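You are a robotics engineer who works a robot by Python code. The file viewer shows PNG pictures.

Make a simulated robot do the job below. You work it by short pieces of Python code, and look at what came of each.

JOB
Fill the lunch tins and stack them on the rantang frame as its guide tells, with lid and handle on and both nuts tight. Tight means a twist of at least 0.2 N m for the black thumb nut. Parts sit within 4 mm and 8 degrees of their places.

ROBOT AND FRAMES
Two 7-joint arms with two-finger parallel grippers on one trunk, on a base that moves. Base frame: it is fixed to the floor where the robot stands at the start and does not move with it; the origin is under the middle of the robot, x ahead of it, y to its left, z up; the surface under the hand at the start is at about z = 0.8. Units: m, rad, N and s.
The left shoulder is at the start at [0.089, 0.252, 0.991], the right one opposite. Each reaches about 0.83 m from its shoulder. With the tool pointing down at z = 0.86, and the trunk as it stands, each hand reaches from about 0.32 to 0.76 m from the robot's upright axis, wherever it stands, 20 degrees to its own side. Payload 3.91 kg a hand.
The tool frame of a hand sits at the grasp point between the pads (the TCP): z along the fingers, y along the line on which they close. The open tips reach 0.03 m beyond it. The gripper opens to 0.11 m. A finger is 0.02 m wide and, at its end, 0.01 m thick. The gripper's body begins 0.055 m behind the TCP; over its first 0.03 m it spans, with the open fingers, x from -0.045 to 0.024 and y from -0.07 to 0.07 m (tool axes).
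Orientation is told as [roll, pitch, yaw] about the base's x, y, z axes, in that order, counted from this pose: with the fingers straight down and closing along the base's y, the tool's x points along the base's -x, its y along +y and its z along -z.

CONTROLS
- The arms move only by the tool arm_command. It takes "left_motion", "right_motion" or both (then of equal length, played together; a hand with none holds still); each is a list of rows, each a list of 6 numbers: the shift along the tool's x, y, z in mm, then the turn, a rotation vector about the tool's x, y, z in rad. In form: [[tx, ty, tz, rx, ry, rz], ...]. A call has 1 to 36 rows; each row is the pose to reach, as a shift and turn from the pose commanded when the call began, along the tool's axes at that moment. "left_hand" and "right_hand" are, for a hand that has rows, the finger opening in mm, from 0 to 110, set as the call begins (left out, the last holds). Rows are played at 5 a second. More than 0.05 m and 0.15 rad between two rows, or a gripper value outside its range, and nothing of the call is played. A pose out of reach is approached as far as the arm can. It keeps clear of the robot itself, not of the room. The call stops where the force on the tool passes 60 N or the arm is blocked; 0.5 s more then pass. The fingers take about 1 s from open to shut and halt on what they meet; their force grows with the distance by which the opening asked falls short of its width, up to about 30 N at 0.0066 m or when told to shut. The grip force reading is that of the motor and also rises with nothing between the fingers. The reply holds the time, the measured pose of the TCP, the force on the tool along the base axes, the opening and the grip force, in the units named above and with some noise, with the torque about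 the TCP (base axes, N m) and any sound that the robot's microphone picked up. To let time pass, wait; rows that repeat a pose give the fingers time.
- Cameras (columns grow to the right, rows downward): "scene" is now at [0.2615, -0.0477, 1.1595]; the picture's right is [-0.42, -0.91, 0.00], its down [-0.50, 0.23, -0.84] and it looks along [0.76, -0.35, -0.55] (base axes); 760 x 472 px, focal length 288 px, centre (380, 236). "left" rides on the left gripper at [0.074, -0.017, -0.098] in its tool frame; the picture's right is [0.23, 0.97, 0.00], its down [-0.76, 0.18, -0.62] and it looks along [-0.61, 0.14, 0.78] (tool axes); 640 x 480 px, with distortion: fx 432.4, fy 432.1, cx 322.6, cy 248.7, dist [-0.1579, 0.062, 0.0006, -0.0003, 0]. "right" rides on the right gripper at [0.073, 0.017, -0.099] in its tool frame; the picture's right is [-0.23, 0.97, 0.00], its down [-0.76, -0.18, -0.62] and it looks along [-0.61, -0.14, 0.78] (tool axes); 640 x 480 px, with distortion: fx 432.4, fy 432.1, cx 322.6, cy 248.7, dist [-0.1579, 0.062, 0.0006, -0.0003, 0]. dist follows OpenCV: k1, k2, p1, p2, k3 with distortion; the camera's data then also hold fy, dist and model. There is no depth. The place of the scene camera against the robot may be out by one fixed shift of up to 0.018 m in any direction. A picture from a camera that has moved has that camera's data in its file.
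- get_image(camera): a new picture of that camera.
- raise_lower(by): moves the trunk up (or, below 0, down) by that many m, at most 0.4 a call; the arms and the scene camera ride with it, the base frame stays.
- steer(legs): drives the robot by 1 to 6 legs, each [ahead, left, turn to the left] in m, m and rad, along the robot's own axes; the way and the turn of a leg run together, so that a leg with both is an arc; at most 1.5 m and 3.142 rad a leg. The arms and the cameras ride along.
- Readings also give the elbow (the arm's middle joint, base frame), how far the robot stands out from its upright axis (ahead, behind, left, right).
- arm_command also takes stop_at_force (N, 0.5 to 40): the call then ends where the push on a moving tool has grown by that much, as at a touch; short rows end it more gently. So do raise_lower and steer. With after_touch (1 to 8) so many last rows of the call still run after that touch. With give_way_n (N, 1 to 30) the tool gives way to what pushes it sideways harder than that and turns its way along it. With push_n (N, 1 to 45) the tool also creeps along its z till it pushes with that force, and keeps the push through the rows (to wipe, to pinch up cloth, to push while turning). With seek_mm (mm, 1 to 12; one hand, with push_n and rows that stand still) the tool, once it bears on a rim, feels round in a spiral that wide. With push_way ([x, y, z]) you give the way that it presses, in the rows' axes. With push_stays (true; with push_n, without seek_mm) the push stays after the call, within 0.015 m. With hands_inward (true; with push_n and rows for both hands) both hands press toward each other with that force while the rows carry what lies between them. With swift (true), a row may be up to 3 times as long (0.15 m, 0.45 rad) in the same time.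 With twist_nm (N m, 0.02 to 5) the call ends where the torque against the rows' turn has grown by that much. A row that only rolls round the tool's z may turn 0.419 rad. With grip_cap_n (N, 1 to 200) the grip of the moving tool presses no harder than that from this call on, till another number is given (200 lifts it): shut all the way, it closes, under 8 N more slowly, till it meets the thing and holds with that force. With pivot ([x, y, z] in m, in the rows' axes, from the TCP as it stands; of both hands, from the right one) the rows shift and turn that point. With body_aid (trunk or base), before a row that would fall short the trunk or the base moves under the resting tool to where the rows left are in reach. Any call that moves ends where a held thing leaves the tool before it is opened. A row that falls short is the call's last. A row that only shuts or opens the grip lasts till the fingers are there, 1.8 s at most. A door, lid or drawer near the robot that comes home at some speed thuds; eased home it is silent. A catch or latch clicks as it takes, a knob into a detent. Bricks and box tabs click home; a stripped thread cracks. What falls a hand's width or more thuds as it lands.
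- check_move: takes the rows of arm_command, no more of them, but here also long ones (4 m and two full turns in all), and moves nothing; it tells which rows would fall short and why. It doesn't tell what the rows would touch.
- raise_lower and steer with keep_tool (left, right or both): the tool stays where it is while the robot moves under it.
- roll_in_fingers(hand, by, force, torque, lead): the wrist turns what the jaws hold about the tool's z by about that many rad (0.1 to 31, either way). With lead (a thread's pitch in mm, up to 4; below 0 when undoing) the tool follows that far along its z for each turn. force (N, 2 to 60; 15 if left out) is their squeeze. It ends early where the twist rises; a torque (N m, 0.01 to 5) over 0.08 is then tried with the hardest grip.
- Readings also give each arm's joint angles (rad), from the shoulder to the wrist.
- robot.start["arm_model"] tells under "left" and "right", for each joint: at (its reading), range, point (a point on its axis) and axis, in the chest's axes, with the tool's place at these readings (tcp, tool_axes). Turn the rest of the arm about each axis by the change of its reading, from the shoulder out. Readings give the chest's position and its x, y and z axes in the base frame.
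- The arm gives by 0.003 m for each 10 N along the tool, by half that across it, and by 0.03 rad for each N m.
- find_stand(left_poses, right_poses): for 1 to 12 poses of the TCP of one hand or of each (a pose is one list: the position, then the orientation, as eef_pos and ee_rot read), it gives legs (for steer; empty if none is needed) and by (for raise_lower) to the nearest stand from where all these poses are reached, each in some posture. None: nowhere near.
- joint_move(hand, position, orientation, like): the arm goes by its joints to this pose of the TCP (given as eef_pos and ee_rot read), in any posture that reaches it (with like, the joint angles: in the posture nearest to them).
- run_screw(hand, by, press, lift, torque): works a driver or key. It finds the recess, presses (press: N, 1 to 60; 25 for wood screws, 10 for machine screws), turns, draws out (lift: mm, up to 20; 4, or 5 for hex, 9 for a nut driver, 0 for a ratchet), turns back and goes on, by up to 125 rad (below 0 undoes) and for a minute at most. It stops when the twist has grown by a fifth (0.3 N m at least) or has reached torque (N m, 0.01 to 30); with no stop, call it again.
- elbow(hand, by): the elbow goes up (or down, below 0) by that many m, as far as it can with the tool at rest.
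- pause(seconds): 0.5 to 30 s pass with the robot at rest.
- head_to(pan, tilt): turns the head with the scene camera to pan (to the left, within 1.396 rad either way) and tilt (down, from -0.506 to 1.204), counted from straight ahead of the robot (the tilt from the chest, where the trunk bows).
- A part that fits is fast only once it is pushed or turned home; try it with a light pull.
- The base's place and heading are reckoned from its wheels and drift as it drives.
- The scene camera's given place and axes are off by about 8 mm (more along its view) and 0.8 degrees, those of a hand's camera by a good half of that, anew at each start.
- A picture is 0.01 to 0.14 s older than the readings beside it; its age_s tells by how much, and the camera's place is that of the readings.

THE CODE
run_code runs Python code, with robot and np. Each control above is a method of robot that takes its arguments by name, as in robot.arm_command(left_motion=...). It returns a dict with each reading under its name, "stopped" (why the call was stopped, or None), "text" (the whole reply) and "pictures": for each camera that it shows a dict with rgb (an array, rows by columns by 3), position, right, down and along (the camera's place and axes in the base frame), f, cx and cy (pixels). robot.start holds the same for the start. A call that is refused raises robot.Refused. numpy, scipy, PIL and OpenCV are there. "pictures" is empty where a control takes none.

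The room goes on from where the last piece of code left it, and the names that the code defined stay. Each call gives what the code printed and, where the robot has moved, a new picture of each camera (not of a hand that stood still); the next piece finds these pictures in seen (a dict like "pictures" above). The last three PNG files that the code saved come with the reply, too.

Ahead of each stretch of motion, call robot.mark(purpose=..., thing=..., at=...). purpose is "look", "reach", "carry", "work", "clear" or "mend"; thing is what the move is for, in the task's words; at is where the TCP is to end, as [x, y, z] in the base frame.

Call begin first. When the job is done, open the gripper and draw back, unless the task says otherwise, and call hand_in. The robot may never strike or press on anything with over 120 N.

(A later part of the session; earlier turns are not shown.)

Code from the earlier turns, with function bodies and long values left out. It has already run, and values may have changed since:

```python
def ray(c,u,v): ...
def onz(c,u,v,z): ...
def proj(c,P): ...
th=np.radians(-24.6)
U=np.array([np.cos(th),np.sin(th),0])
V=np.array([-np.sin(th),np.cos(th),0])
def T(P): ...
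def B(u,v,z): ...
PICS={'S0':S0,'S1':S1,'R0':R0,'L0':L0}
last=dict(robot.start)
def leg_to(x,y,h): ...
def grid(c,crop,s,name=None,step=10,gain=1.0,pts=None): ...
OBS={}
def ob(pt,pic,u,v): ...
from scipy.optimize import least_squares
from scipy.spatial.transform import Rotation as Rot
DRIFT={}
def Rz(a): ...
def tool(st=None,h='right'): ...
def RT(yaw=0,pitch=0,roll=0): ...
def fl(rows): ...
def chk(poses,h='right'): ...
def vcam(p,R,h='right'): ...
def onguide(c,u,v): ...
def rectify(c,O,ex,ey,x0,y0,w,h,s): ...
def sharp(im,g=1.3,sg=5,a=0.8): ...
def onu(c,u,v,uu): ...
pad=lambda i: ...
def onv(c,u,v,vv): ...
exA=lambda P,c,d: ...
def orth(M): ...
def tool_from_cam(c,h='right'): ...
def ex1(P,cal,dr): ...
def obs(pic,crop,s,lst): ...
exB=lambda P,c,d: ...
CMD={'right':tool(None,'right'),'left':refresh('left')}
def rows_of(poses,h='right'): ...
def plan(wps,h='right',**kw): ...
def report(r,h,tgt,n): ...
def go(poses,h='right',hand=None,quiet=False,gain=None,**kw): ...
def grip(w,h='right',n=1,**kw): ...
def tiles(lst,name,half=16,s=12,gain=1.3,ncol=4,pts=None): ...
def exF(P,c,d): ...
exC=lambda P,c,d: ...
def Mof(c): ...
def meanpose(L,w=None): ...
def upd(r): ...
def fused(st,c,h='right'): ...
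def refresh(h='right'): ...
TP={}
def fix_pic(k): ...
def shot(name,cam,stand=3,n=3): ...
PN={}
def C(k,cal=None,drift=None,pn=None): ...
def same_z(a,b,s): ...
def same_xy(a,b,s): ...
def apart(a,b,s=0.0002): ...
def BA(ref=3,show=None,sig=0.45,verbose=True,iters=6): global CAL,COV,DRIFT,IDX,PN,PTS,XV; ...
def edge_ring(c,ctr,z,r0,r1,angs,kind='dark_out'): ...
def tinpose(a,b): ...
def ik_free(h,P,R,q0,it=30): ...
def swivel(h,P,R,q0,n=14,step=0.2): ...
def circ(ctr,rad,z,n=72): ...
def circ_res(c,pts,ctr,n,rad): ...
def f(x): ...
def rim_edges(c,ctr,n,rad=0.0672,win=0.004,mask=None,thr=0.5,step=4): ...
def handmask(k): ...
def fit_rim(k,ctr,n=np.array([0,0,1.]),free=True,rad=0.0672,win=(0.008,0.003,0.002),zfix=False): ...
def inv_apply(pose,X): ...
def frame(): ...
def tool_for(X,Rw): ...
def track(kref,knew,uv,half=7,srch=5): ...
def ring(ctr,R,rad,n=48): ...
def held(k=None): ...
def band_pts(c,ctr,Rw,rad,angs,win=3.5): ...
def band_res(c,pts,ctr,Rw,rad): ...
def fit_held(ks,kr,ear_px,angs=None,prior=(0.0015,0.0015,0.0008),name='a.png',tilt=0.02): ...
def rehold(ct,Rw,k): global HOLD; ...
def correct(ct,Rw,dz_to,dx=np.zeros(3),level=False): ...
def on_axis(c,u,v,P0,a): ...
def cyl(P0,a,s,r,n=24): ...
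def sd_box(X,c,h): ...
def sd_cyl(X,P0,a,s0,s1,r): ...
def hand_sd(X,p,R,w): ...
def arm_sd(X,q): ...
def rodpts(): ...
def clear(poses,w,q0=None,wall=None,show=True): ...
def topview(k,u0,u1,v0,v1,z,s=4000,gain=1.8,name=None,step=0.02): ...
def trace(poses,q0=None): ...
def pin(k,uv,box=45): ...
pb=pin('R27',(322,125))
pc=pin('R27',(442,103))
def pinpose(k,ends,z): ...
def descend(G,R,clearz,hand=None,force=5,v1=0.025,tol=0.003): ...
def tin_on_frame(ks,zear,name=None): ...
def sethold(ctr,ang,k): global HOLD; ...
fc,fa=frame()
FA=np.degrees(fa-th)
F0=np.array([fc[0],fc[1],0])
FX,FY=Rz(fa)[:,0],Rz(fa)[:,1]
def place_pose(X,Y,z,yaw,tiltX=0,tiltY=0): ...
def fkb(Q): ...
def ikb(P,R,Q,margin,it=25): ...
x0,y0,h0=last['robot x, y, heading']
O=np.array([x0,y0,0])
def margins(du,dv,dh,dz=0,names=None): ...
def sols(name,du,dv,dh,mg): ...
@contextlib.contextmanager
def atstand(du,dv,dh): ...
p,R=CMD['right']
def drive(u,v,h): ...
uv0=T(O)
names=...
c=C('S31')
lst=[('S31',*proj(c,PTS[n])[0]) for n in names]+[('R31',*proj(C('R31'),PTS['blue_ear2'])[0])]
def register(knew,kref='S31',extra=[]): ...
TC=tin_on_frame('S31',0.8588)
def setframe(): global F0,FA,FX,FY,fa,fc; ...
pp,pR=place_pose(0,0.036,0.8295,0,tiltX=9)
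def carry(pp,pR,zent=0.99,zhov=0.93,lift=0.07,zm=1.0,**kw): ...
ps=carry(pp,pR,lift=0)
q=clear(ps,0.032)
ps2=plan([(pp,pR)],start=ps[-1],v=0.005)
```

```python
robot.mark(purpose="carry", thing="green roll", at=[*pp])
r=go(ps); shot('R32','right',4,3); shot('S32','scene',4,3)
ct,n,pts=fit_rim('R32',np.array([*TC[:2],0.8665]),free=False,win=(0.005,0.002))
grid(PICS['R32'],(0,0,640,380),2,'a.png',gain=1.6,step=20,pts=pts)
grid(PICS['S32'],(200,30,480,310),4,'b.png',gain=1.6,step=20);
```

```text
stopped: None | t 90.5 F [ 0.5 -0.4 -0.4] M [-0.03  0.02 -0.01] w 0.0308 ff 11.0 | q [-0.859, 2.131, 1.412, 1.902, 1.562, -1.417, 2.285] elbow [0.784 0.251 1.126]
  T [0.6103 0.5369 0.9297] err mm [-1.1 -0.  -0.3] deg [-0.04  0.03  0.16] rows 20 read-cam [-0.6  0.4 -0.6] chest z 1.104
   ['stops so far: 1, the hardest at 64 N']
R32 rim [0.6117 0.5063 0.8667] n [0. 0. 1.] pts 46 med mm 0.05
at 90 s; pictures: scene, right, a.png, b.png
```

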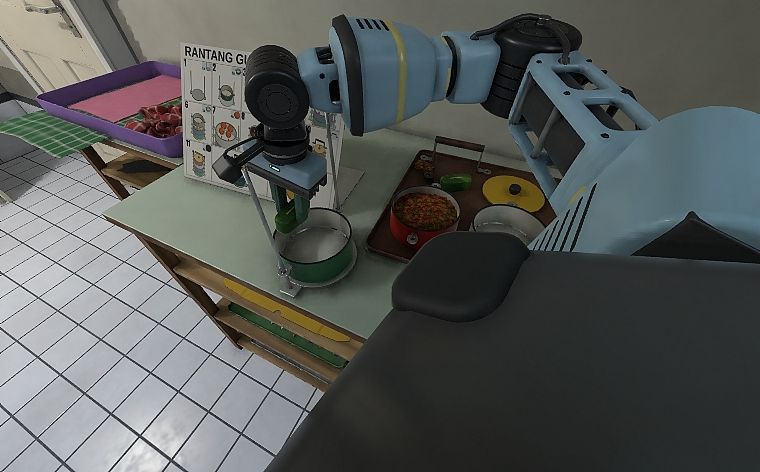

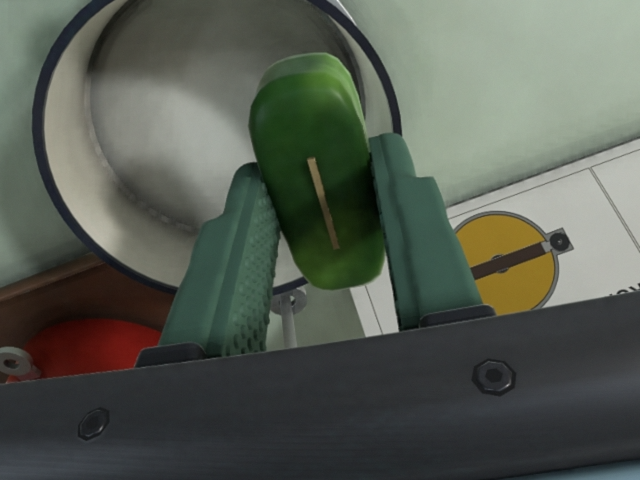

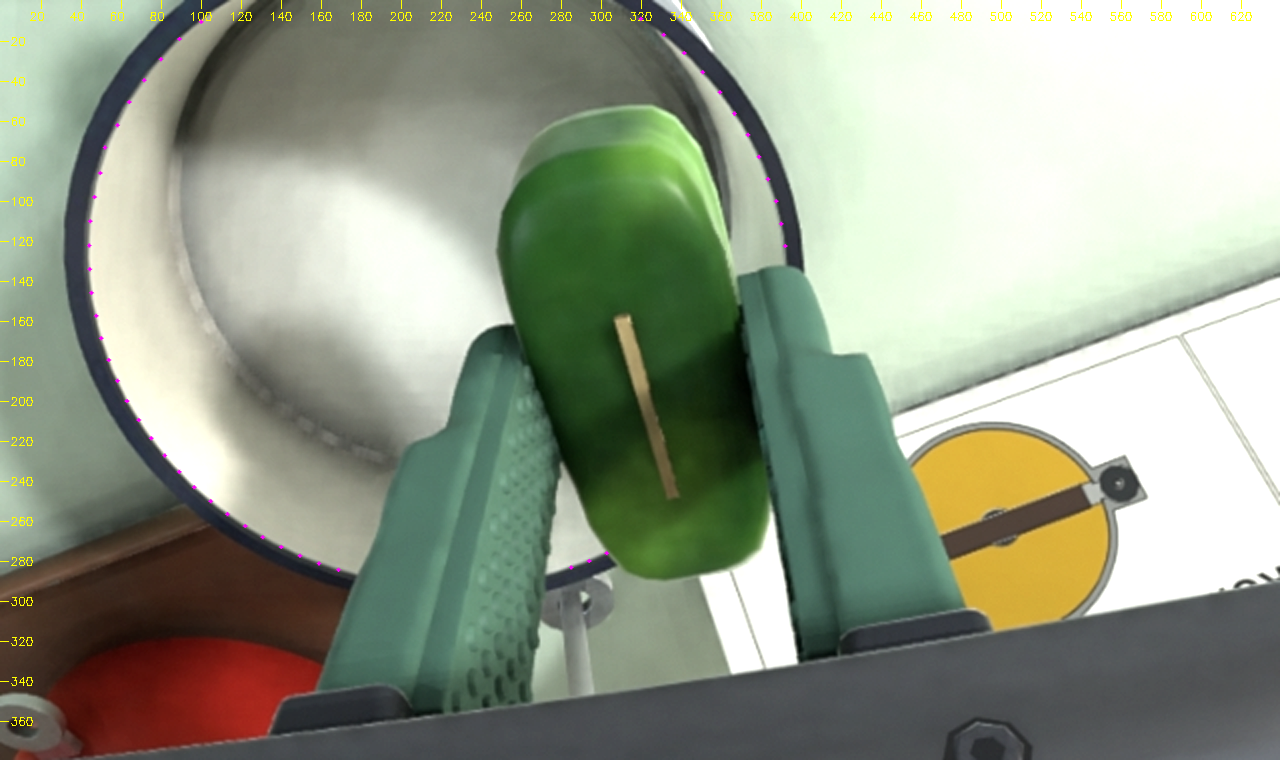

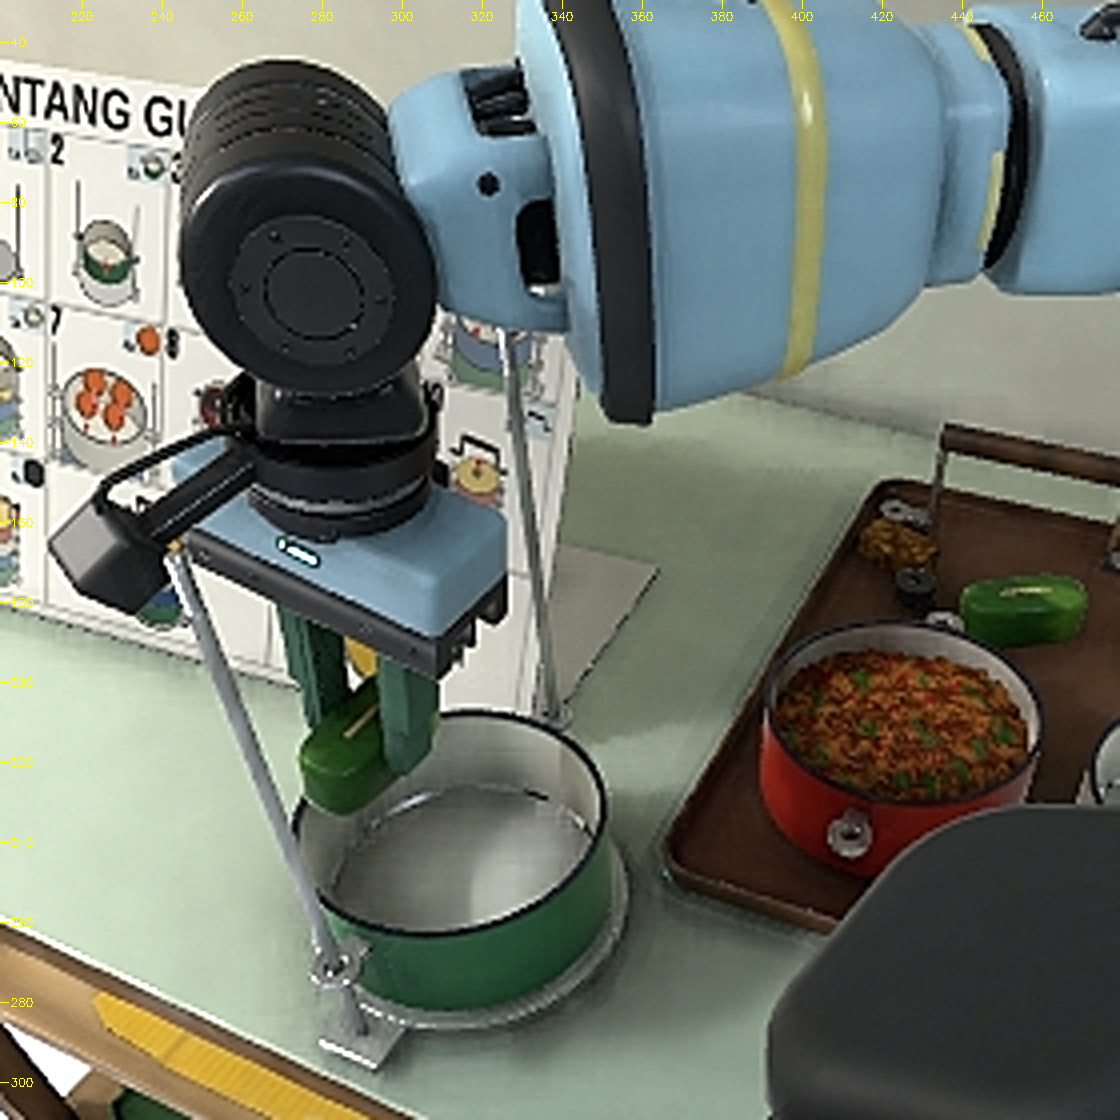

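```python
tg=pp+0.001*U+0.0003*V-[0,0,0.005]
ps=plan([(tg,pR)],v=0.005,ease=(1,1)); print(chk(ps))
r=go(ps,stop_at_force=3.5); shot('R33','right',4,2); shot('S33','scene',4,3)
hc,hRw=held('R33'); print('roll',(1000*Rz(fa).T@(hc-F0)).round(1))
grid(PICS['S33'],(200,60,440,310),4,'b.png',gain=1.6,step=20);
```

```text
every row is in reach
stopped: stopped in row 16 (right hand): the force on the tool changed by as much as was asked; the commanded pose now lies on the row's line, as far along as the tool got | t 94.1 F [-0.3 -0.3 -0.1] M [ 0.    0.01 -0.02] w 0.0308 ff 11.1 | q [-0.834, 2.161, 1.185, 1.894, 1.508, -1.215, 2.307] elbow [0.782 0.259 1.121]
  T [0.6111 0.5376 0.8637] err mm [-1.2  0.4 11.6] deg [-0.    0.01  0.16] rows 16 read-cam [0.3 0.2 0.2] chest z 1.0998
   ['stops so far: 1, the hardest at 64 N']
roll [ -0.3  36.7 836.1]
at 94 s; pictures: scene, right, b.png
```

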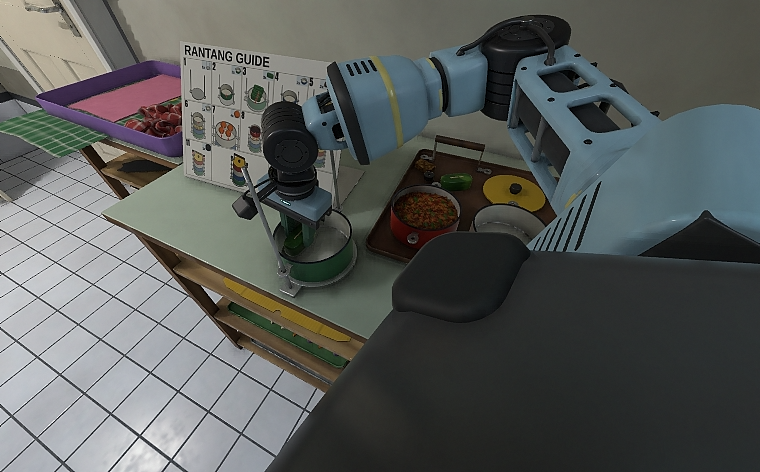

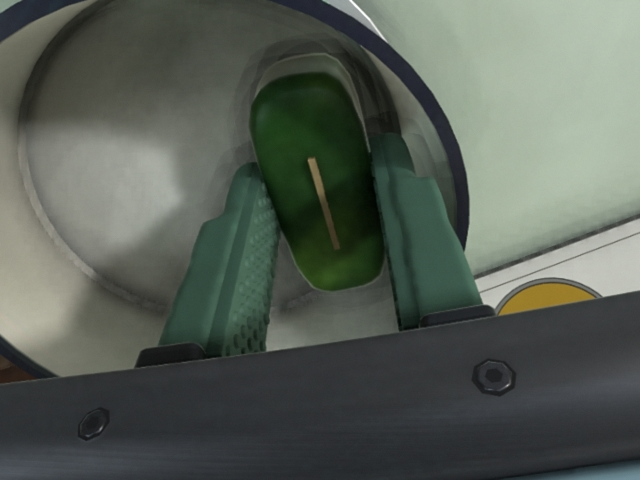

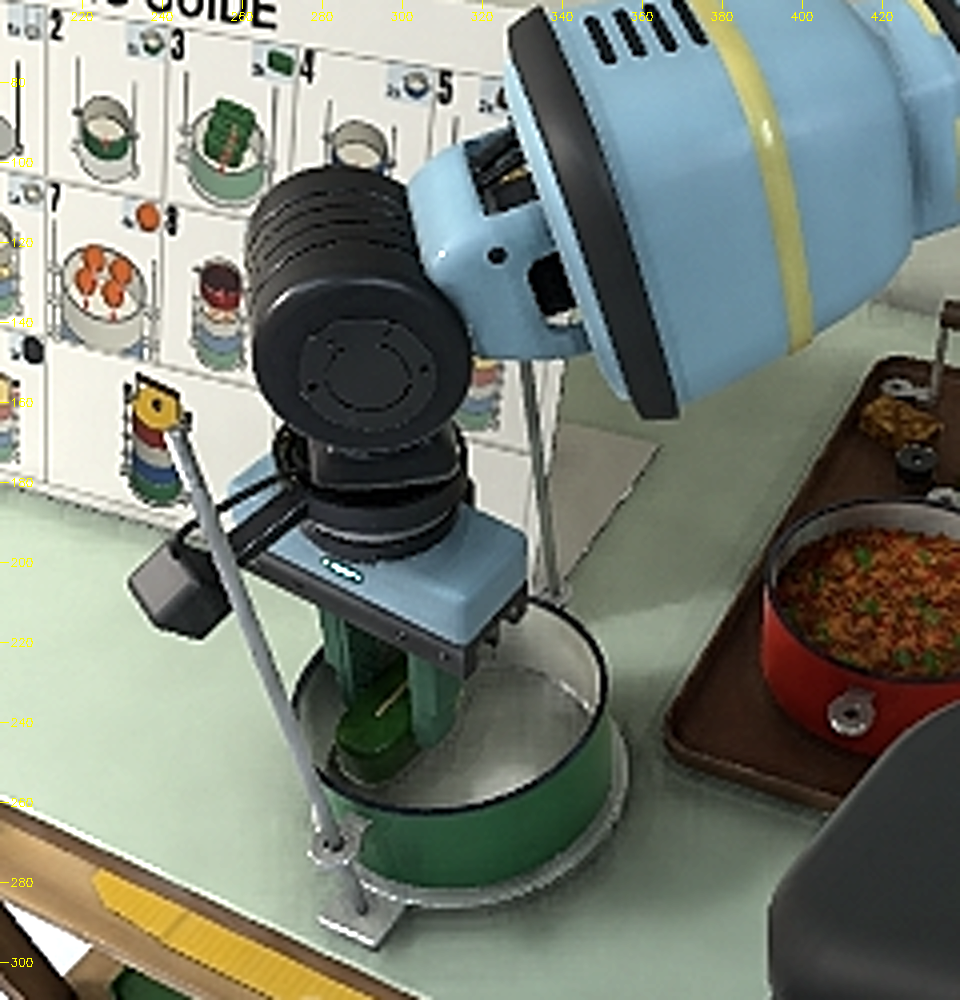

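```python
ct,n,pts=fit_rim('R33',np.array([*TC[:2],0.8665]),free=False,win=(0.004,0.002),zfix=True)
p,R=TP['R33']; c=C('R33')
def tp(k,uv,ax,val):
    p,R=TP[k]; o,d=ray(vcam(p,R),*uv); o=R.T@(o-p); d=R.T@d; return o+d*(val-o[ax])/d[ax]
grid(PICS['R33'],(350,100,490,260),6,'a.png',gain=2.0)
for uv in [(433,177.5),(416,177),(404,137),(413,165),(445,215),(478,300)]: print(uv,(1000*tp('R33',uv,0,0.0098)).round(1))
for y,z in [(0.0154+0.0102,0.028),(0.0154+0.0155,0.002),(0.0154+0.0155,-0.005)]:
    for x in [0.01,-0.01]:
        X=p+R@[x,y,z]; print(y,z,np.linalg.norm((X-ct)[:2]).round(4),X[2].round(4))
```

```text
R33 rim [0.6115 0.5061 0.8665] n [ 0. -0.  1.] pts 20 med mm 0.13
(433, 177.5) [ 9.8 30.2  0.1]
(416, 177) [ 9.8 26.3  1.8]
(404, 137) [ 9.8 26.7 25.1]
(413, 165) [ 9.8 26.6  8. ]
(445, 215) [  9.8  29.7 -15.8]
(478, 300) [  9.8  30.  -41.3]
0.0256 0.028 0.062 0.84
0.0256 0.028 0.0619 0.84
0.0309 0.002 0.0632 0.8665
0.0309 0.002 0.0631 0.8665
0.0309 -0.005 0.0621 0.8735
0.0309 -0.005 0.062 0.8734
at 94 s; pictures: a.png
```

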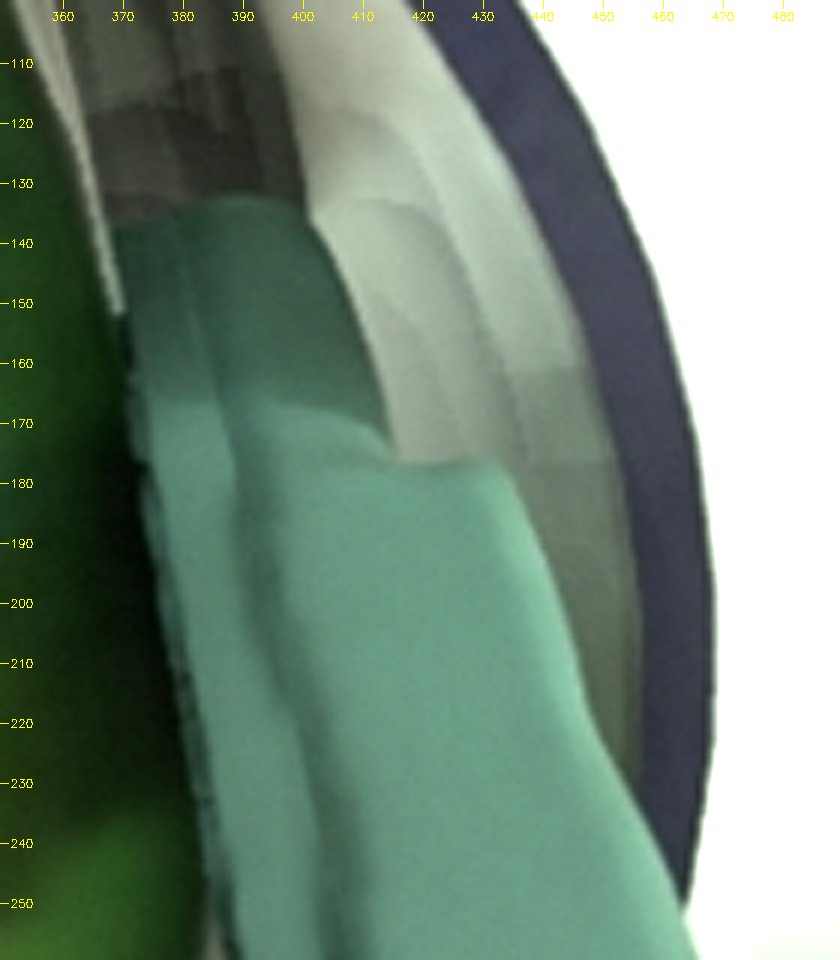

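```python
grid(PICS['R33'],(0,0,400,360),3,'a.png',gain=1.8,step=20,pts=proj(C('R33'),circ(ct,0.064,0.814)))
grid(PICS['S31'],(262,200,362,295),11,'b.png',gain=1.8,pts=proj(C('S31'),circ(TC,0.064,0.814)+circ(TC,0.0695,0.812)));
```

```text
at 94 s; pictures: a.png, b.png
```

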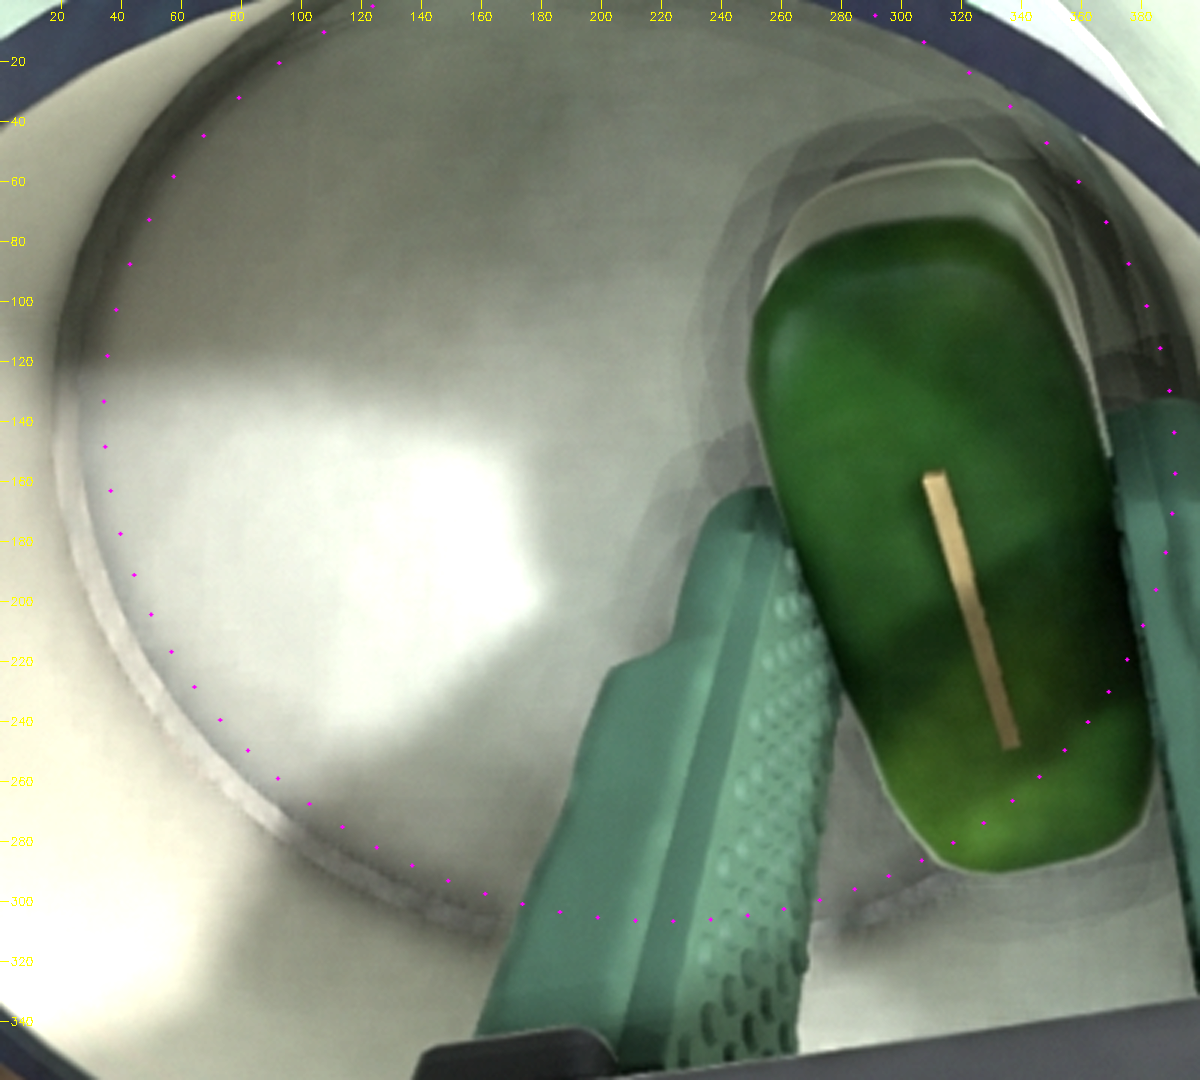

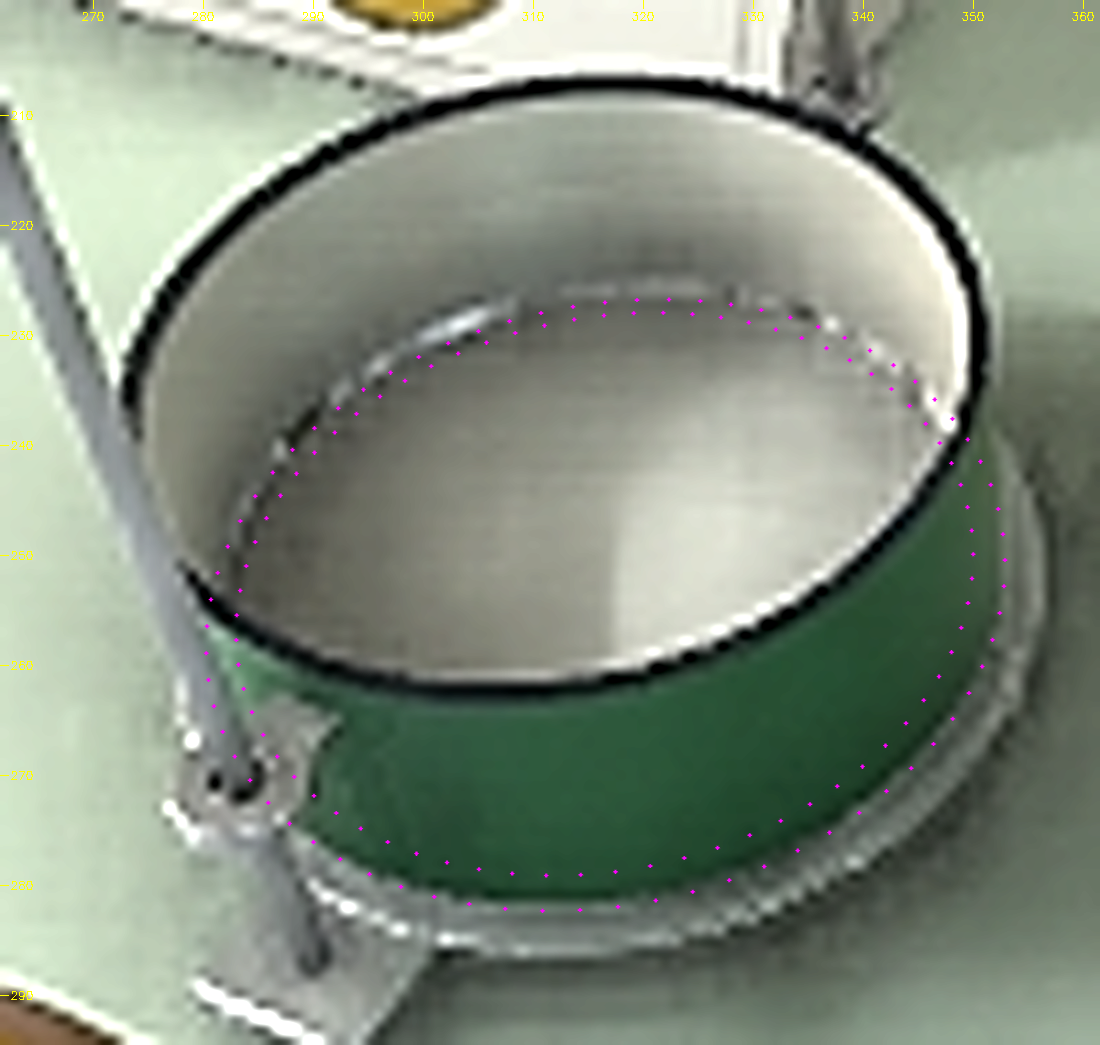

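```python
robot.mark(purpose="clear", thing="green roll", at=[*(CMD['right'][0]+[0,0,0.12])])
r=grip(36)
p,R=CMD['right']
ps=plan([(p+[0,0,0.125],R)],v=0.025,ease=(0.2,0.35)); clear(ps,0.036); print(chk(ps))
r=go(ps); shot('R34','right',4,3); shot('S34','scene',4,3)
ct,n,pts=fit_rim('R34',np.array([*TC[:2],0.8665]),free=False,win=(0.004,0.002),zfix=True)
def infr(X,ct=None): return (1000*Rz(fa).T@(X-(F0 if ct is None else np.array([ct[0],ct[1],0])))).round(1)
uv=proj(C('R34'),F0+0.038*FY+[0,0,0.8475])[0]; e=pin('R34',uv,45); print(uv,e)
X,a,L=pinpose('R34',e,0.8475); print(infr(X,ct),infr(X),a,L)
```

```text
stopped: None | t 94.7 F [-0.7  0.6  0.2] M [0.01 0.02 0.  ] w 0.0359 ff 0.1 | q [-0.834, 2.161, 1.185, 1.894, 1.508, -1.215, 2.309] elbow [0.782 0.259 1.121]
  T [0.6111 0.538  0.8636] err mm [-1.1  0.8 -0.6] deg [-0.    0.02  0.12] rows 1 read-cam [0.3 0.2 0.2] chest z 1.0998
   ['stops so far: 1, the hardest at 64 N']
{'body': 58.2, 'finger': 70.2, 'flange': 45.3, 'camera': 10.1, 'bracket': 20.8, 'wrist': 23.0, 'neck': 14.0, 'bulb': 16.1} q [-0.62  2.16  1.3   1.86  1.71 -1.46  2.25] elbow [0.779 0.248 1.167] joint margin 0.33 ik err 0.0001
every row is in reach
stopped: None | t 96.8 F [-0.6 -0.5  0.3] M [ 0.01  0.02 -0.01] w 0.0359 ff 0.1 | q [-0.627, 2.157, 1.295, 1.868, 1.712, -1.454, 2.25] elbow [0.779 0.247 1.17 ]
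  T [0.6114 0.5364 0.9902] err mm [-0.8 -0.8  1. ] deg [-0.06  0.02  0.13] rows 8 read-cam [-0.7  0.2 -0. ] chest z 1.1031
   ['stops so far: 1, the hardest at 64 N']
R34 rim [0.6117 0.5061 0.8665] n [-0.  0.  1.] pts 57 med mm 0.21
[296.885   78.2981] (array([286.4469,  54.6492]), array([304.0367, 110.8256]))
[  2.1  36.1 847.5] [  2.6  36.5 847.5] 1.6584261982680677 0.03238899626983099
at 97 s; pictures: scene, right
```

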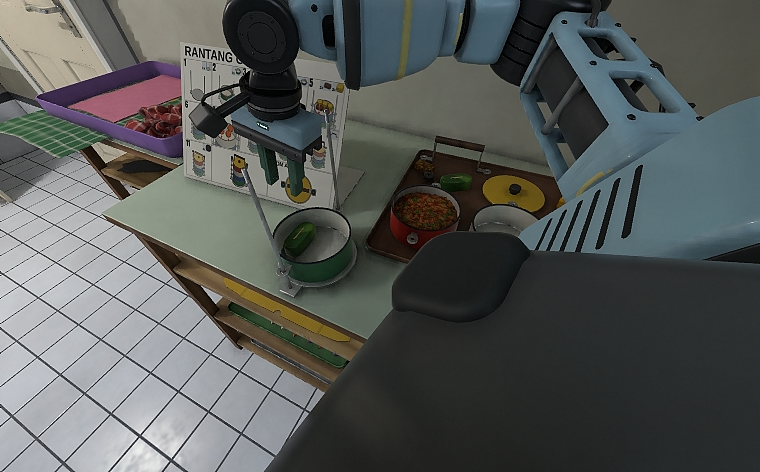

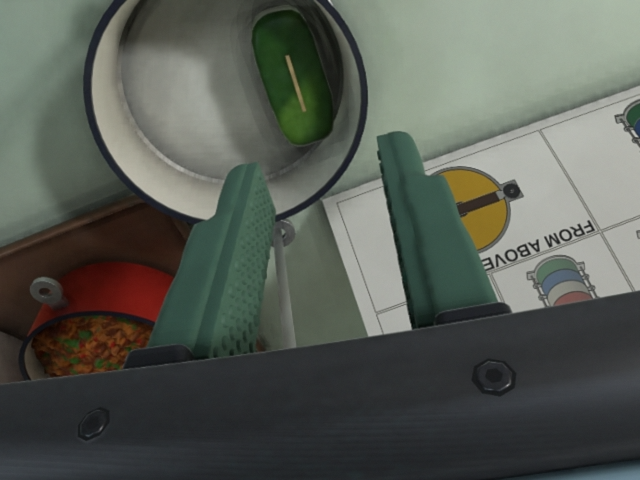

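```python
register('S34')
grid(PICS['S34'],(275,210,330,265),16,'a.png',gain=1.8,step=5,pts=proj(C('S34'),[onz(C('R34'),*x,0.8475) for x in e]))
p,R=CMD['right']
PC=(PTS['pinC1']+PTS['pinC2'])/2; aC=np.degrees(np.arctan2(*T(PTS['pinC1']-PTS['pinC2'])[1::-1])); print(T(PC),aC)
def RTi(y0,y1,t,p0=0,p1=0,r0=0,r1=0): return RT(y0+(y1-y0)*t,p0+(p1-p0)*t,r0+(r1-r0)*t)
tg=(PC+[0,0,0.085]-0.005*V,RT(aC))
ps=plan([(B(0.615,0.42,1.0),RT(3,0,4)),(B(0.70,0.30,1.0),RT(20)),(B(0.90,0.08,0.99),RT(60)),(B(0.985,-0.12,0.95),RT(aC-4)),tg],blend=0.03)
print(len(ps),chk(ps)); clear(ps,0.044); print(trace(ps)[::3].round(2))
```

```text
S34 registered on 15 pn [0.7 0.4 0.2 0.5 1.3 0. ] med px 0.09
[ 0.9988 -0.1588  0.8372] 92.78261264220373
24 every row is in reach
{'body': 57.5, 'finger': 69.6, 'flange': 54.5, 'camera': 22.3, 'bracket': 39.5, 'wrist': 97.9, 'neck': 89.5, 'bulb': 78.0} q [-0.89  0.76  1.73  1.1   1.35 -1.75 -1.55] elbow [ 0.694 -0.156  1.064] joint margin 0.02 ik err 0.0
[[-0.62  2.13  1.29  1.91  1.72 -1.47  2.26]
 [-0.52  1.89  1.31  2.21  1.79 -1.61  2.27]
 [-0.44  1.53  1.34  2.34  1.81 -1.85  1.86]
 [-0.71  1.18  1.69  2.31  1.77 -1.96  1.21]
 [-0.8   0.93  1.77  2.13  1.66 -1.99  0.49]
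 [-0.83  0.81  1.8   1.86  1.53 -1.98 -0.2 ]
 [-0.86  0.72  1.79  1.58  1.43 -1.91 -0.85]
 [-0.9   0.74  1.75  1.21  1.37 -1.79 -1.42]]
at 97 s; pictures: scene, a.png
```

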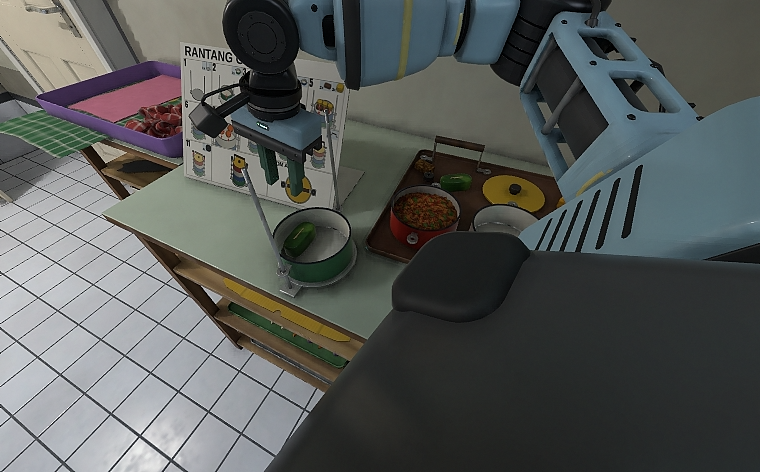

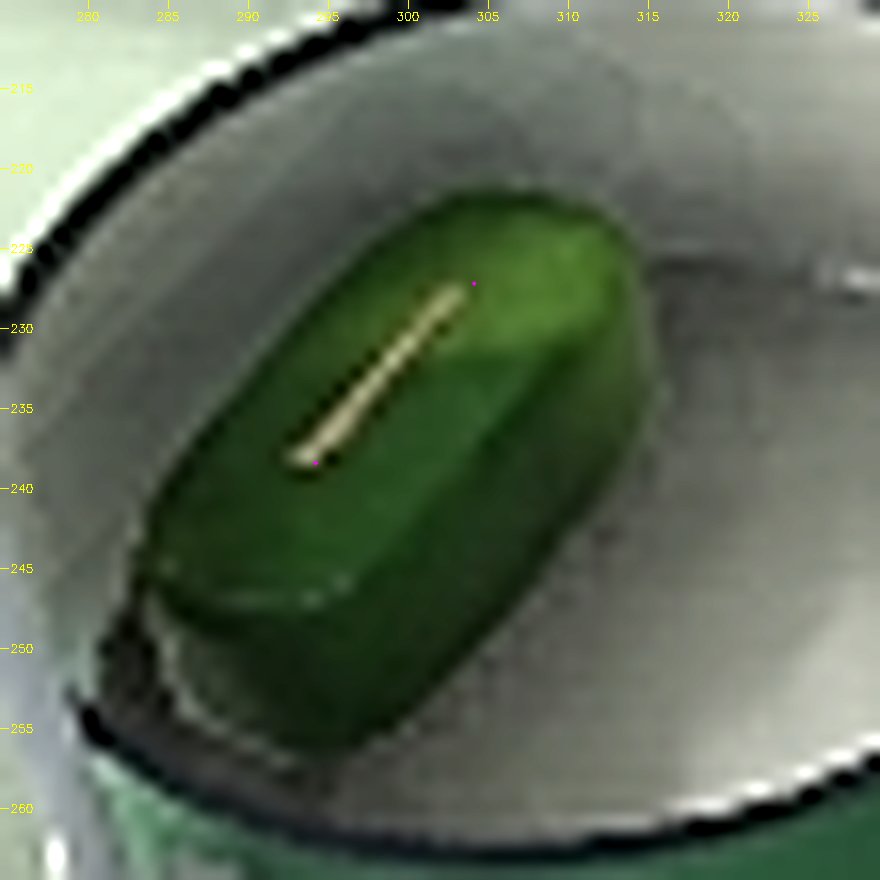

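```python
robot.mark(purpose="reach", thing="green roll", at=[*(PC+[0,0,0.013])])
ps=plan([(B(0.615,0.43,0.985),RT(3,0,4)),(B(0.71,0.31,0.965),RT(20)),(B(0.90,0.09,0.95),RT(58)),(B(0.985,-0.12,0.935),RT(aC-4)),tg],blend=0.03)
t=chk(ps); print(len(ps),t); clear(ps,0.044)
if t.startswith('every'):
    r=go(ps,hand=44); shot('R35','right',4,3)
    uv=proj(C('R35'),PC)[0]; e=pin('R35',uv,50); cC,aC2,L=pinpose('R35',e,0.8372); print(uv,e,T(cC),aC2,L)
```

```text
24 every row is in reach
{'body': 57.4, 'finger': 69.6, 'flange': 53.6, 'camera': 20.4, 'bracket': 34.2, 'wrist': 94.1, 'neck': 88.1, 'bulb': 76.7} q [-0.85  0.76  1.75  1.1   1.31 -1.78 -1.55] elbow [ 0.695 -0.154  1.057] joint margin 0.02 ik err 0.0
stopped: None | t 101.9 F [-0.5 -0.3 -0.1] M [-0.    0.01 -0.03] w 0.0439 ff 0.0 | q [-0.941, 0.745, 1.702, 1.1, 1.417, -1.716, -1.539] elbow [ 0.691 -0.158  1.071]
  T [ 0.9968 -0.1652  0.9214] err mm [-2.  -1.4 -0.9] deg [ 0.17  0.12 -0.19] rows 24 read-cam [0.1 0.2 0.7] chest z 1.1
   ['stops so far: 1, the hardest at 64 N']
[321.1759 126.1617] (array([308.893 ,  86.2293]), array([328.0978, 154.4919])) [ 0.9994 -0.1609  0.8372] 93.66787857609849 0.03229017560909622
at 102 s; pictures: scene, right
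```

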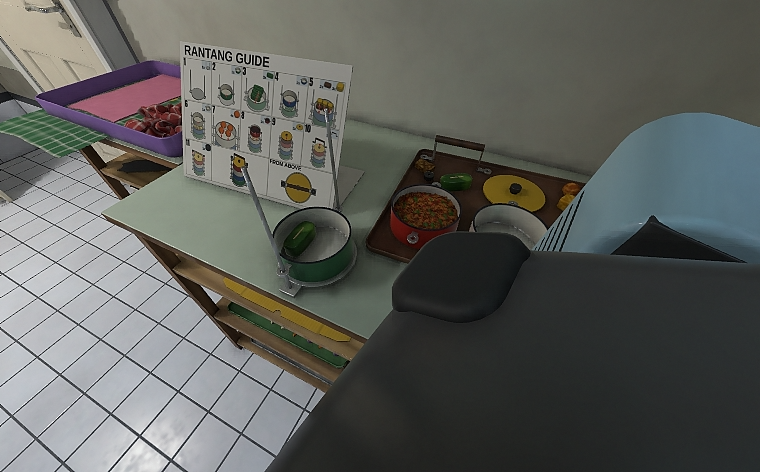

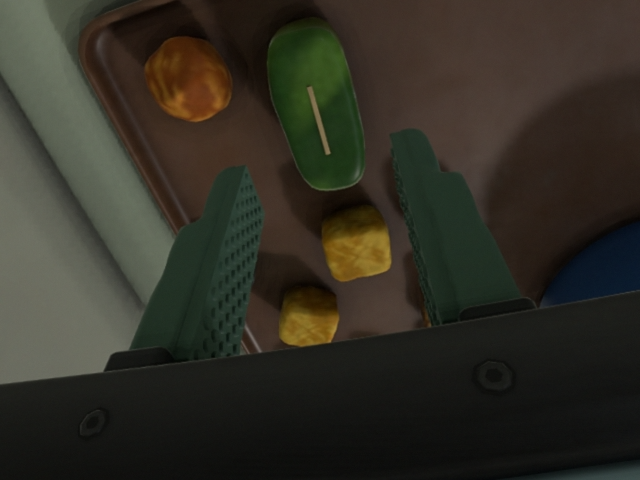

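```python
ob('pinC2','R35',*e[0]); ob('pinC1','R35',*e[1])
e28=pin('R28',(322,203),60); ob('pinB1','R28',*e28[0]); ob('pinB2','R28',*e28[1])
e28=pin('R28',(506,157),60); ob('pinC1','R28',*e28[0]); ob('pinC2','R28',*e28[1])
e34=pin('R34',(295,82),45); ob('pinD1','R34',*e34[0]); ob('pinD2','R34',*e34[1]); ob('pinD1','S34',293.0,238.6); ob('pinD2','S34',303.3,227.3)
for n in ['g_tl','g_bl','g_foot','nut1','hhole_l','knob','red_ear','Rf_top','Rf_foot']:
    uv=track('S31','S34',OBS[n]['S31'])
    if uv is not None: ob(n,'S34',*uv)
for a,b in [('pinB1','pinB2'),('pinC1','pinC2'),('pinB1','pinC1'),('pinD1','pinD2')]: same_z(a,b,0.0003)
BA(ref=4,show=['pin','R','blue_ear2'],iters=8); setframe()
cC,aC2,L=pinpose('R35',e,PTS['pinC1'][2]); print(T(cC),aC2); ZPIN=PTS['pinC1'][2]
G=np.array([*cC[:2],0.8505]); Rg=RT(aC2)
r=descend(G,Rg,0.028)
if r and not r['stopped']:
    r=grip(0,grip_cap_n=12); shot('R36','right',4,2)
    cH,aH,L=pinpose('R36',pin('R36',(322,203),60),ZPIN); print(T(cH),aH,L); sethold(cH-[0,0,0.016],aH,'R36')
```

```text
scene [ 0.0067  0.0012 -0.0099 -0.0027  0.0153 -0.0011  0.0042 -0.0021  0.0003] right [ 0.0013  0.0003  0.0094 -0.0114 -0.0068  0.0014] sd [0.0002 0.0009 0.0012 0.0012 0.0013 0.001 ] {'hx': 0.0097, 'yo': 0.0012, 'zt': 0.0301, 'D': 0.1722}
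rms px 0.29 tool 0.8 big pn {}
blue_ear2 [0.8895 0.0196 0.855 ] [0.6 0.6 1.6] {'S10': (-0.0, -0.2), 'S11': (-0.6, 0.3), 'R15': (-0.4, 0.2), 'S15': (-0.1, -0.2), 'R31': (-0.1, -0.1)}
Rb_top [0.6977 0.5055 1.0572] [0.8 0.6 1.6] {'R14': (0.4, -0.4), 'S14': (-0.2, -0.7), 'S31': (-0.1, -0.4)}
Rf_top [0.5254 0.5056 1.0575] [0.8 0.7 1.6] {'R14': (-0.4, -0.2), 'S14': (-0.1, -0.3), 'S31': (-0.2, -0.1), 'S27': (-0.0, -0.1), 'S34': (-0.0, 0.3)}
Rb_foot [0.6977 0.5055 0.8078] [0.8 0.6 1.8] {'R14': (0.4, 0.1), 'S14': (0.3, 0.0), 'R13': (-0.3, 0.1)}
Rf_foot [0.5255 0.5056 0.8079] [0.8 0.7 1.8] {'R14': (0.1, 0.2), 'S14': (0.1, 0.4), 'S31': (0.2, -0.0), 'S34': (0.2, 0.1)}
pinB1 [ 0.9466 -0.1466  0.8354] [0.6 0.5 1.6] {'R27': (0.1, -0.3), 'S27': (-0.1, -0.0), 'R28': (-0.0, 0.3)}
pinB2 [ 0.9463 -0.1795  0.8355] [0.6 0.6 1.7] {'R27': (0.4, 0.3), 'S27': (0.0, 0.2), 'R28': (-0.3, -0.3)}
pinC1 [ 0.9985 -0.1434  0.8354] [0.6 0.5 1.6] {'R27': (-0.3, -0.2), 'S27': (0.2, -0.1), 'R35': (0.0, 0.3), 'R28': (0.3, 0.3)}
pinC2 [ 1.0005 -0.1762  0.8356] [0.6 0.5 1.6] {'R27': (-0.0, 0.3), 'S27': (-0.4, 0.1), 'R35': (-0.0, -0.1), 'R28': (-0.0, -0.3)}
pinD1 [0.5967 0.542  0.8487] [0.9 0.6 2.4] {'R34': (0.0, -0.1), 'S34': (0.4, -0.2)}
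pinD2 [0.6289 0.5429 0.8487] [1.1 0.6 2.4] {'R34': (-0.0, -0.0), 'S34': (0.0, -0.1)}
frame [0.6116 0.5055 1.0573] -0.02974533903398191
[ 0.9995 -0.1598  0.8354] 93.65419250011757
stopped: None | t 104.7 F [1.3 0.  0.3] M [ 0.02 -0.   -0.02] w 0.0439 ff 0.2 | q [-0.808, 0.74, 1.534, 1.089, 1.365, -1.599, -1.552] elbow [ 0.691 -0.155  1.038]
  T [ 0.9993 -0.1602  0.8496] err mm [-0.2 -0.4 -0.9] deg [ 0.09  0.07 -0.27] rows 6 read-cam [ 0.2  0.9 -0.5] chest z 1.1
   ['stops so far: 1, the hardest at 64 N']
stopped: None | t 105.9 F [-0.  -0.1 -0.7] M [0.   0.02 0.03] w 0.0313 ff 10.1 | q [-0.808, 0.74, 1.534, 1.091, 1.365, -1.599, -1.559] elbow [ 0.691 -0.155  1.038]
  T [ 0.9996 -0.1596  0.8494] err mm [ 0.1  0.2 -1.1] deg [0.09 0.05 0.17] rows 1 read-cam [-0.1  0.3 -0.4] chest z 1.1
   ['stops so far: 1, the hardest at 64 N']
[ 0.9993 -0.1601  0.8354] 93.73671928997831 0.03256818697328471
in hand [ 0.6  0.2 30. ]
at 106 s; pictures: scene, right
```

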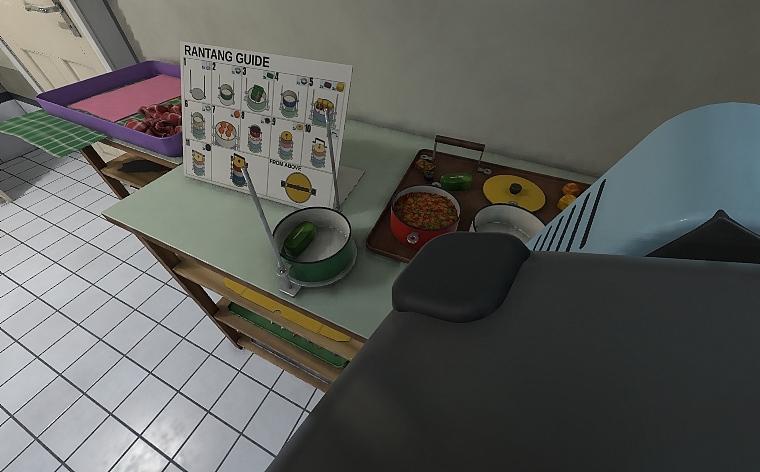

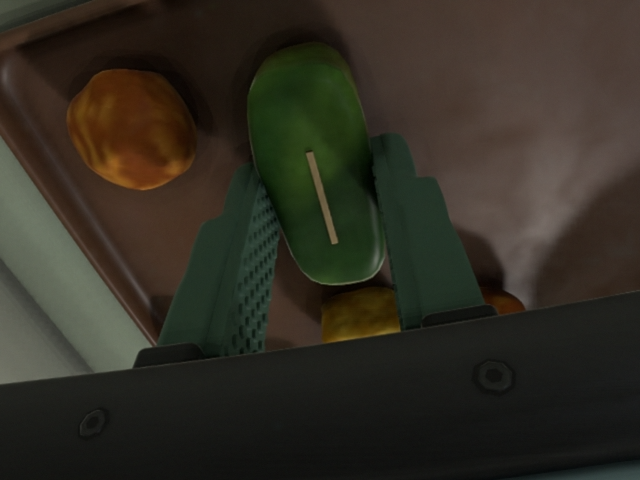

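```python
def carry(pp,pR,zent=0.975,zhov=0.93,lift=0.06,zm=0.955,turn=None,**kw):
    p,R=CMD['right']; rv=Rot.from_matrix(pR@R.T).as_rotvec()
    Ri=lambda t:Rot.from_rotvec(rv*t).as_matrix()@R
    a=T(p); b=T(pp); hov=pp+[0,0,zhov-pp[2]]
    wps=[(np.array([p[0],p[1],max(p[2]+lift,0.92)]),R)] if lift else []
    if a[1]<0.12: wps.append((B(0.88,max(0.14,a[1]+0.1),zm),Ri(0.45)))
    wps+=[(B(b[0]+0.035,0.36,zent),Ri(0.92)),(B(b[0],min(b[1]-0.03,0.44),zent),pR)]
    if b[1]>0.49: wps.append((np.array([hov[0],hov[1],max(zent-0.01,zhov+0.01)]),pR))
    wps.append((hov,pR))
    return plan(wps,blend=0.025,**kw)
def rimoff(k,zear,fixz=True):
    ct,n,pts=fit_rim(k,np.array([fc[0],fc[1],zear+0.0078]),free=False,win=(0.004,0.002),zfix=fixz); return np.array([*(ct-fc)[:2],0])
pp,pR=place_pose(0,-0.0372,0.8335,180,tiltX=-9)
robot.mark(purpose="carry", thing="green roll", at=[*pp])
ps=carry(pp,pR); t=chk(ps); print(len(ps),t); q=clear(ps,0.032); print(trace(ps)[::3].round(2))
ps2=plan([(pp,pR)],start=ps[-1],v=0.005); clear(ps2,0.036,q,wall=0.869);
```

```text
24 every row is in reach
{'body': 52.6, 'finger': 70.6, 'flange': 46.6, 'camera': 10.4, 'bracket': 20.6, 'wrist': 44.1, 'neck': 36.8, 'bulb': 25.6} q [-1.01  2.12  1.62  1.92  1.71 -1.75 -0.85] elbow [0.788 0.251 1.096] joint margin 0.11 ik err 0.0001
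[[-0.84  0.74  1.57  1.1   1.37 -1.62 -1.55]
 [-0.92  0.71  1.69  1.36  1.43 -1.76 -1.45]
 [-0.92  0.74  1.69  1.72  1.5  -1.83 -1.31]
 [-0.92  0.9   1.69  1.94  1.57 -1.87 -1.17]
 [-0.91  1.08  1.69  2.15  1.68 -1.9  -1.01]
 [-0.91  1.38  1.7   2.27  1.78 -1.88 -0.83]
 [-0.92  1.77  1.69  2.23  1.84 -1.85 -0.73]
 [-0.97  2.08  1.65  1.97  1.76 -1.8  -0.82]]
{'body': 58.7, 'finger': 70.7, 'flange': 46.2, 'camera': 9.7, 'bracket': 20.6, 'wrist': 22.8, 'neck': 16.1, 'bulb': 16.5, 'wall_body': 49.1, 'wall_finger': 1.9} q [-1.13  2.12  1.56  1.91  1.6  -1.63 -0.86] elbow [0.788 0.251 1.072] joint margin 0.03 ik err 0.0
at 106 s; pictures: scene
```

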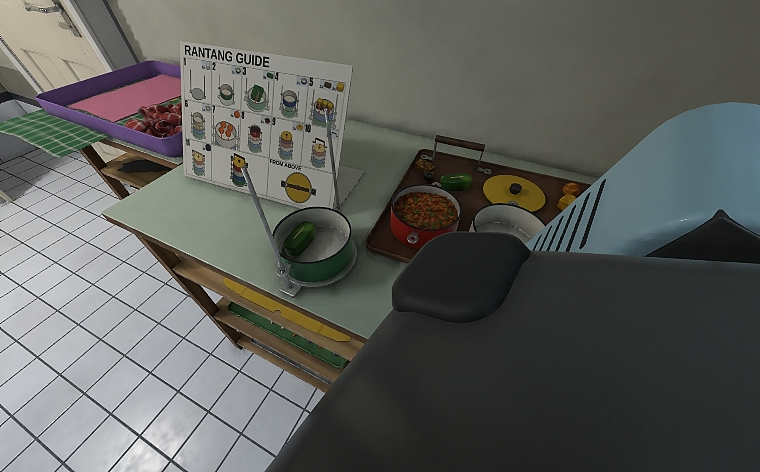

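```python
r=go(ps); shot('R37','right',4,3)
off=rimoff('R37',0.8585); hc,hRw=held('R37'); print('rim offset',1000*T(off),'roll vs tin',infr(hc-off), pin('R37',(322,200),60), pin('R36',(322,200),60))
d=np.array([0,-0.0372])-(Rz(fa).T@(hc-off-F0))[:2]; print('corr',d*1000)
if np.abs(d).max()<0.004:
    p,R=CMD['right']; tg=p+d[0]*FX+d[1]*FY; tg[2]=pp[2]-0.004
    r=go(plan([(p+(tg-p)*[1,1,0.25],R),(tg,R)],v=0.005,ease=(1,1),blend=0.005),stop_at_force=3.5); shot('R38','right',4,2)
    hc,hRw=held('R38'); print('roll',infr(hc-rimoff('R38',0.8585)))
```

```text
stopped: None | t 111.1 F [-1.   0.5  0.1] M [0.01 0.   0.04] w 0.0312 ff 9.9 | q [-0.791, 2.128, 1.328, 1.916, 1.787, -1.618, -0.871] elbow [0.786 0.252 1.136]
  T [0.6112 0.4742 0.9291] err mm [ 0.1  1.  -0.9] deg [ 0.1  -0.02 -0.02] rows 24 read-cam [0.9 0.9 0.5] chest z 1.1021
   ['stops so far: 1, the hardest at 64 N']
R37 rim [0.6117 0.507  0.8663] n [-0.  0.  1.] pts 44 med mm 0.12
rim offset [0.161  1.4833 0.    ] roll vs tin [ -0.  -37.6 899.5] (array([316.998 , 181.0417]), array([334.6868, 244.1675])) (array([308.8752, 151.5157]), array([334.863 , 243.8395]))
corr [0.0271 0.4369]
stopped: stopped in row 15 (right hand): the force on the tool changed by as much as was asked; the commanded pose now lies on the row's line, as far along as the tool got | t 114.8 F [-0.1 -0.5 -0.7] M [-0.01 -0.   -0.01] w 0.0312 ff 9.4 | q [-0.846, 2.147, 1.197, 1.911, 1.703, -1.456, -0.878] elbow [0.783 0.261 1.121]
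  T [0.6111 0.4737 0.8631] err mm [ 0.  -0.3  4. ] deg [ 0.12 -0.06  0.01] rows 15 read-cam [-0.3  0.9 -0.6] chest z 1.1017
   ['stops so far: 1, the hardest at 64 N']
R38 rim [0.6111 0.5062 0.8663] n [-0.  0.  1.] pts 18 med mm 0.13
roll [  0.6 -37.3 833.5]
at 115 s; pictures: scene, right
```

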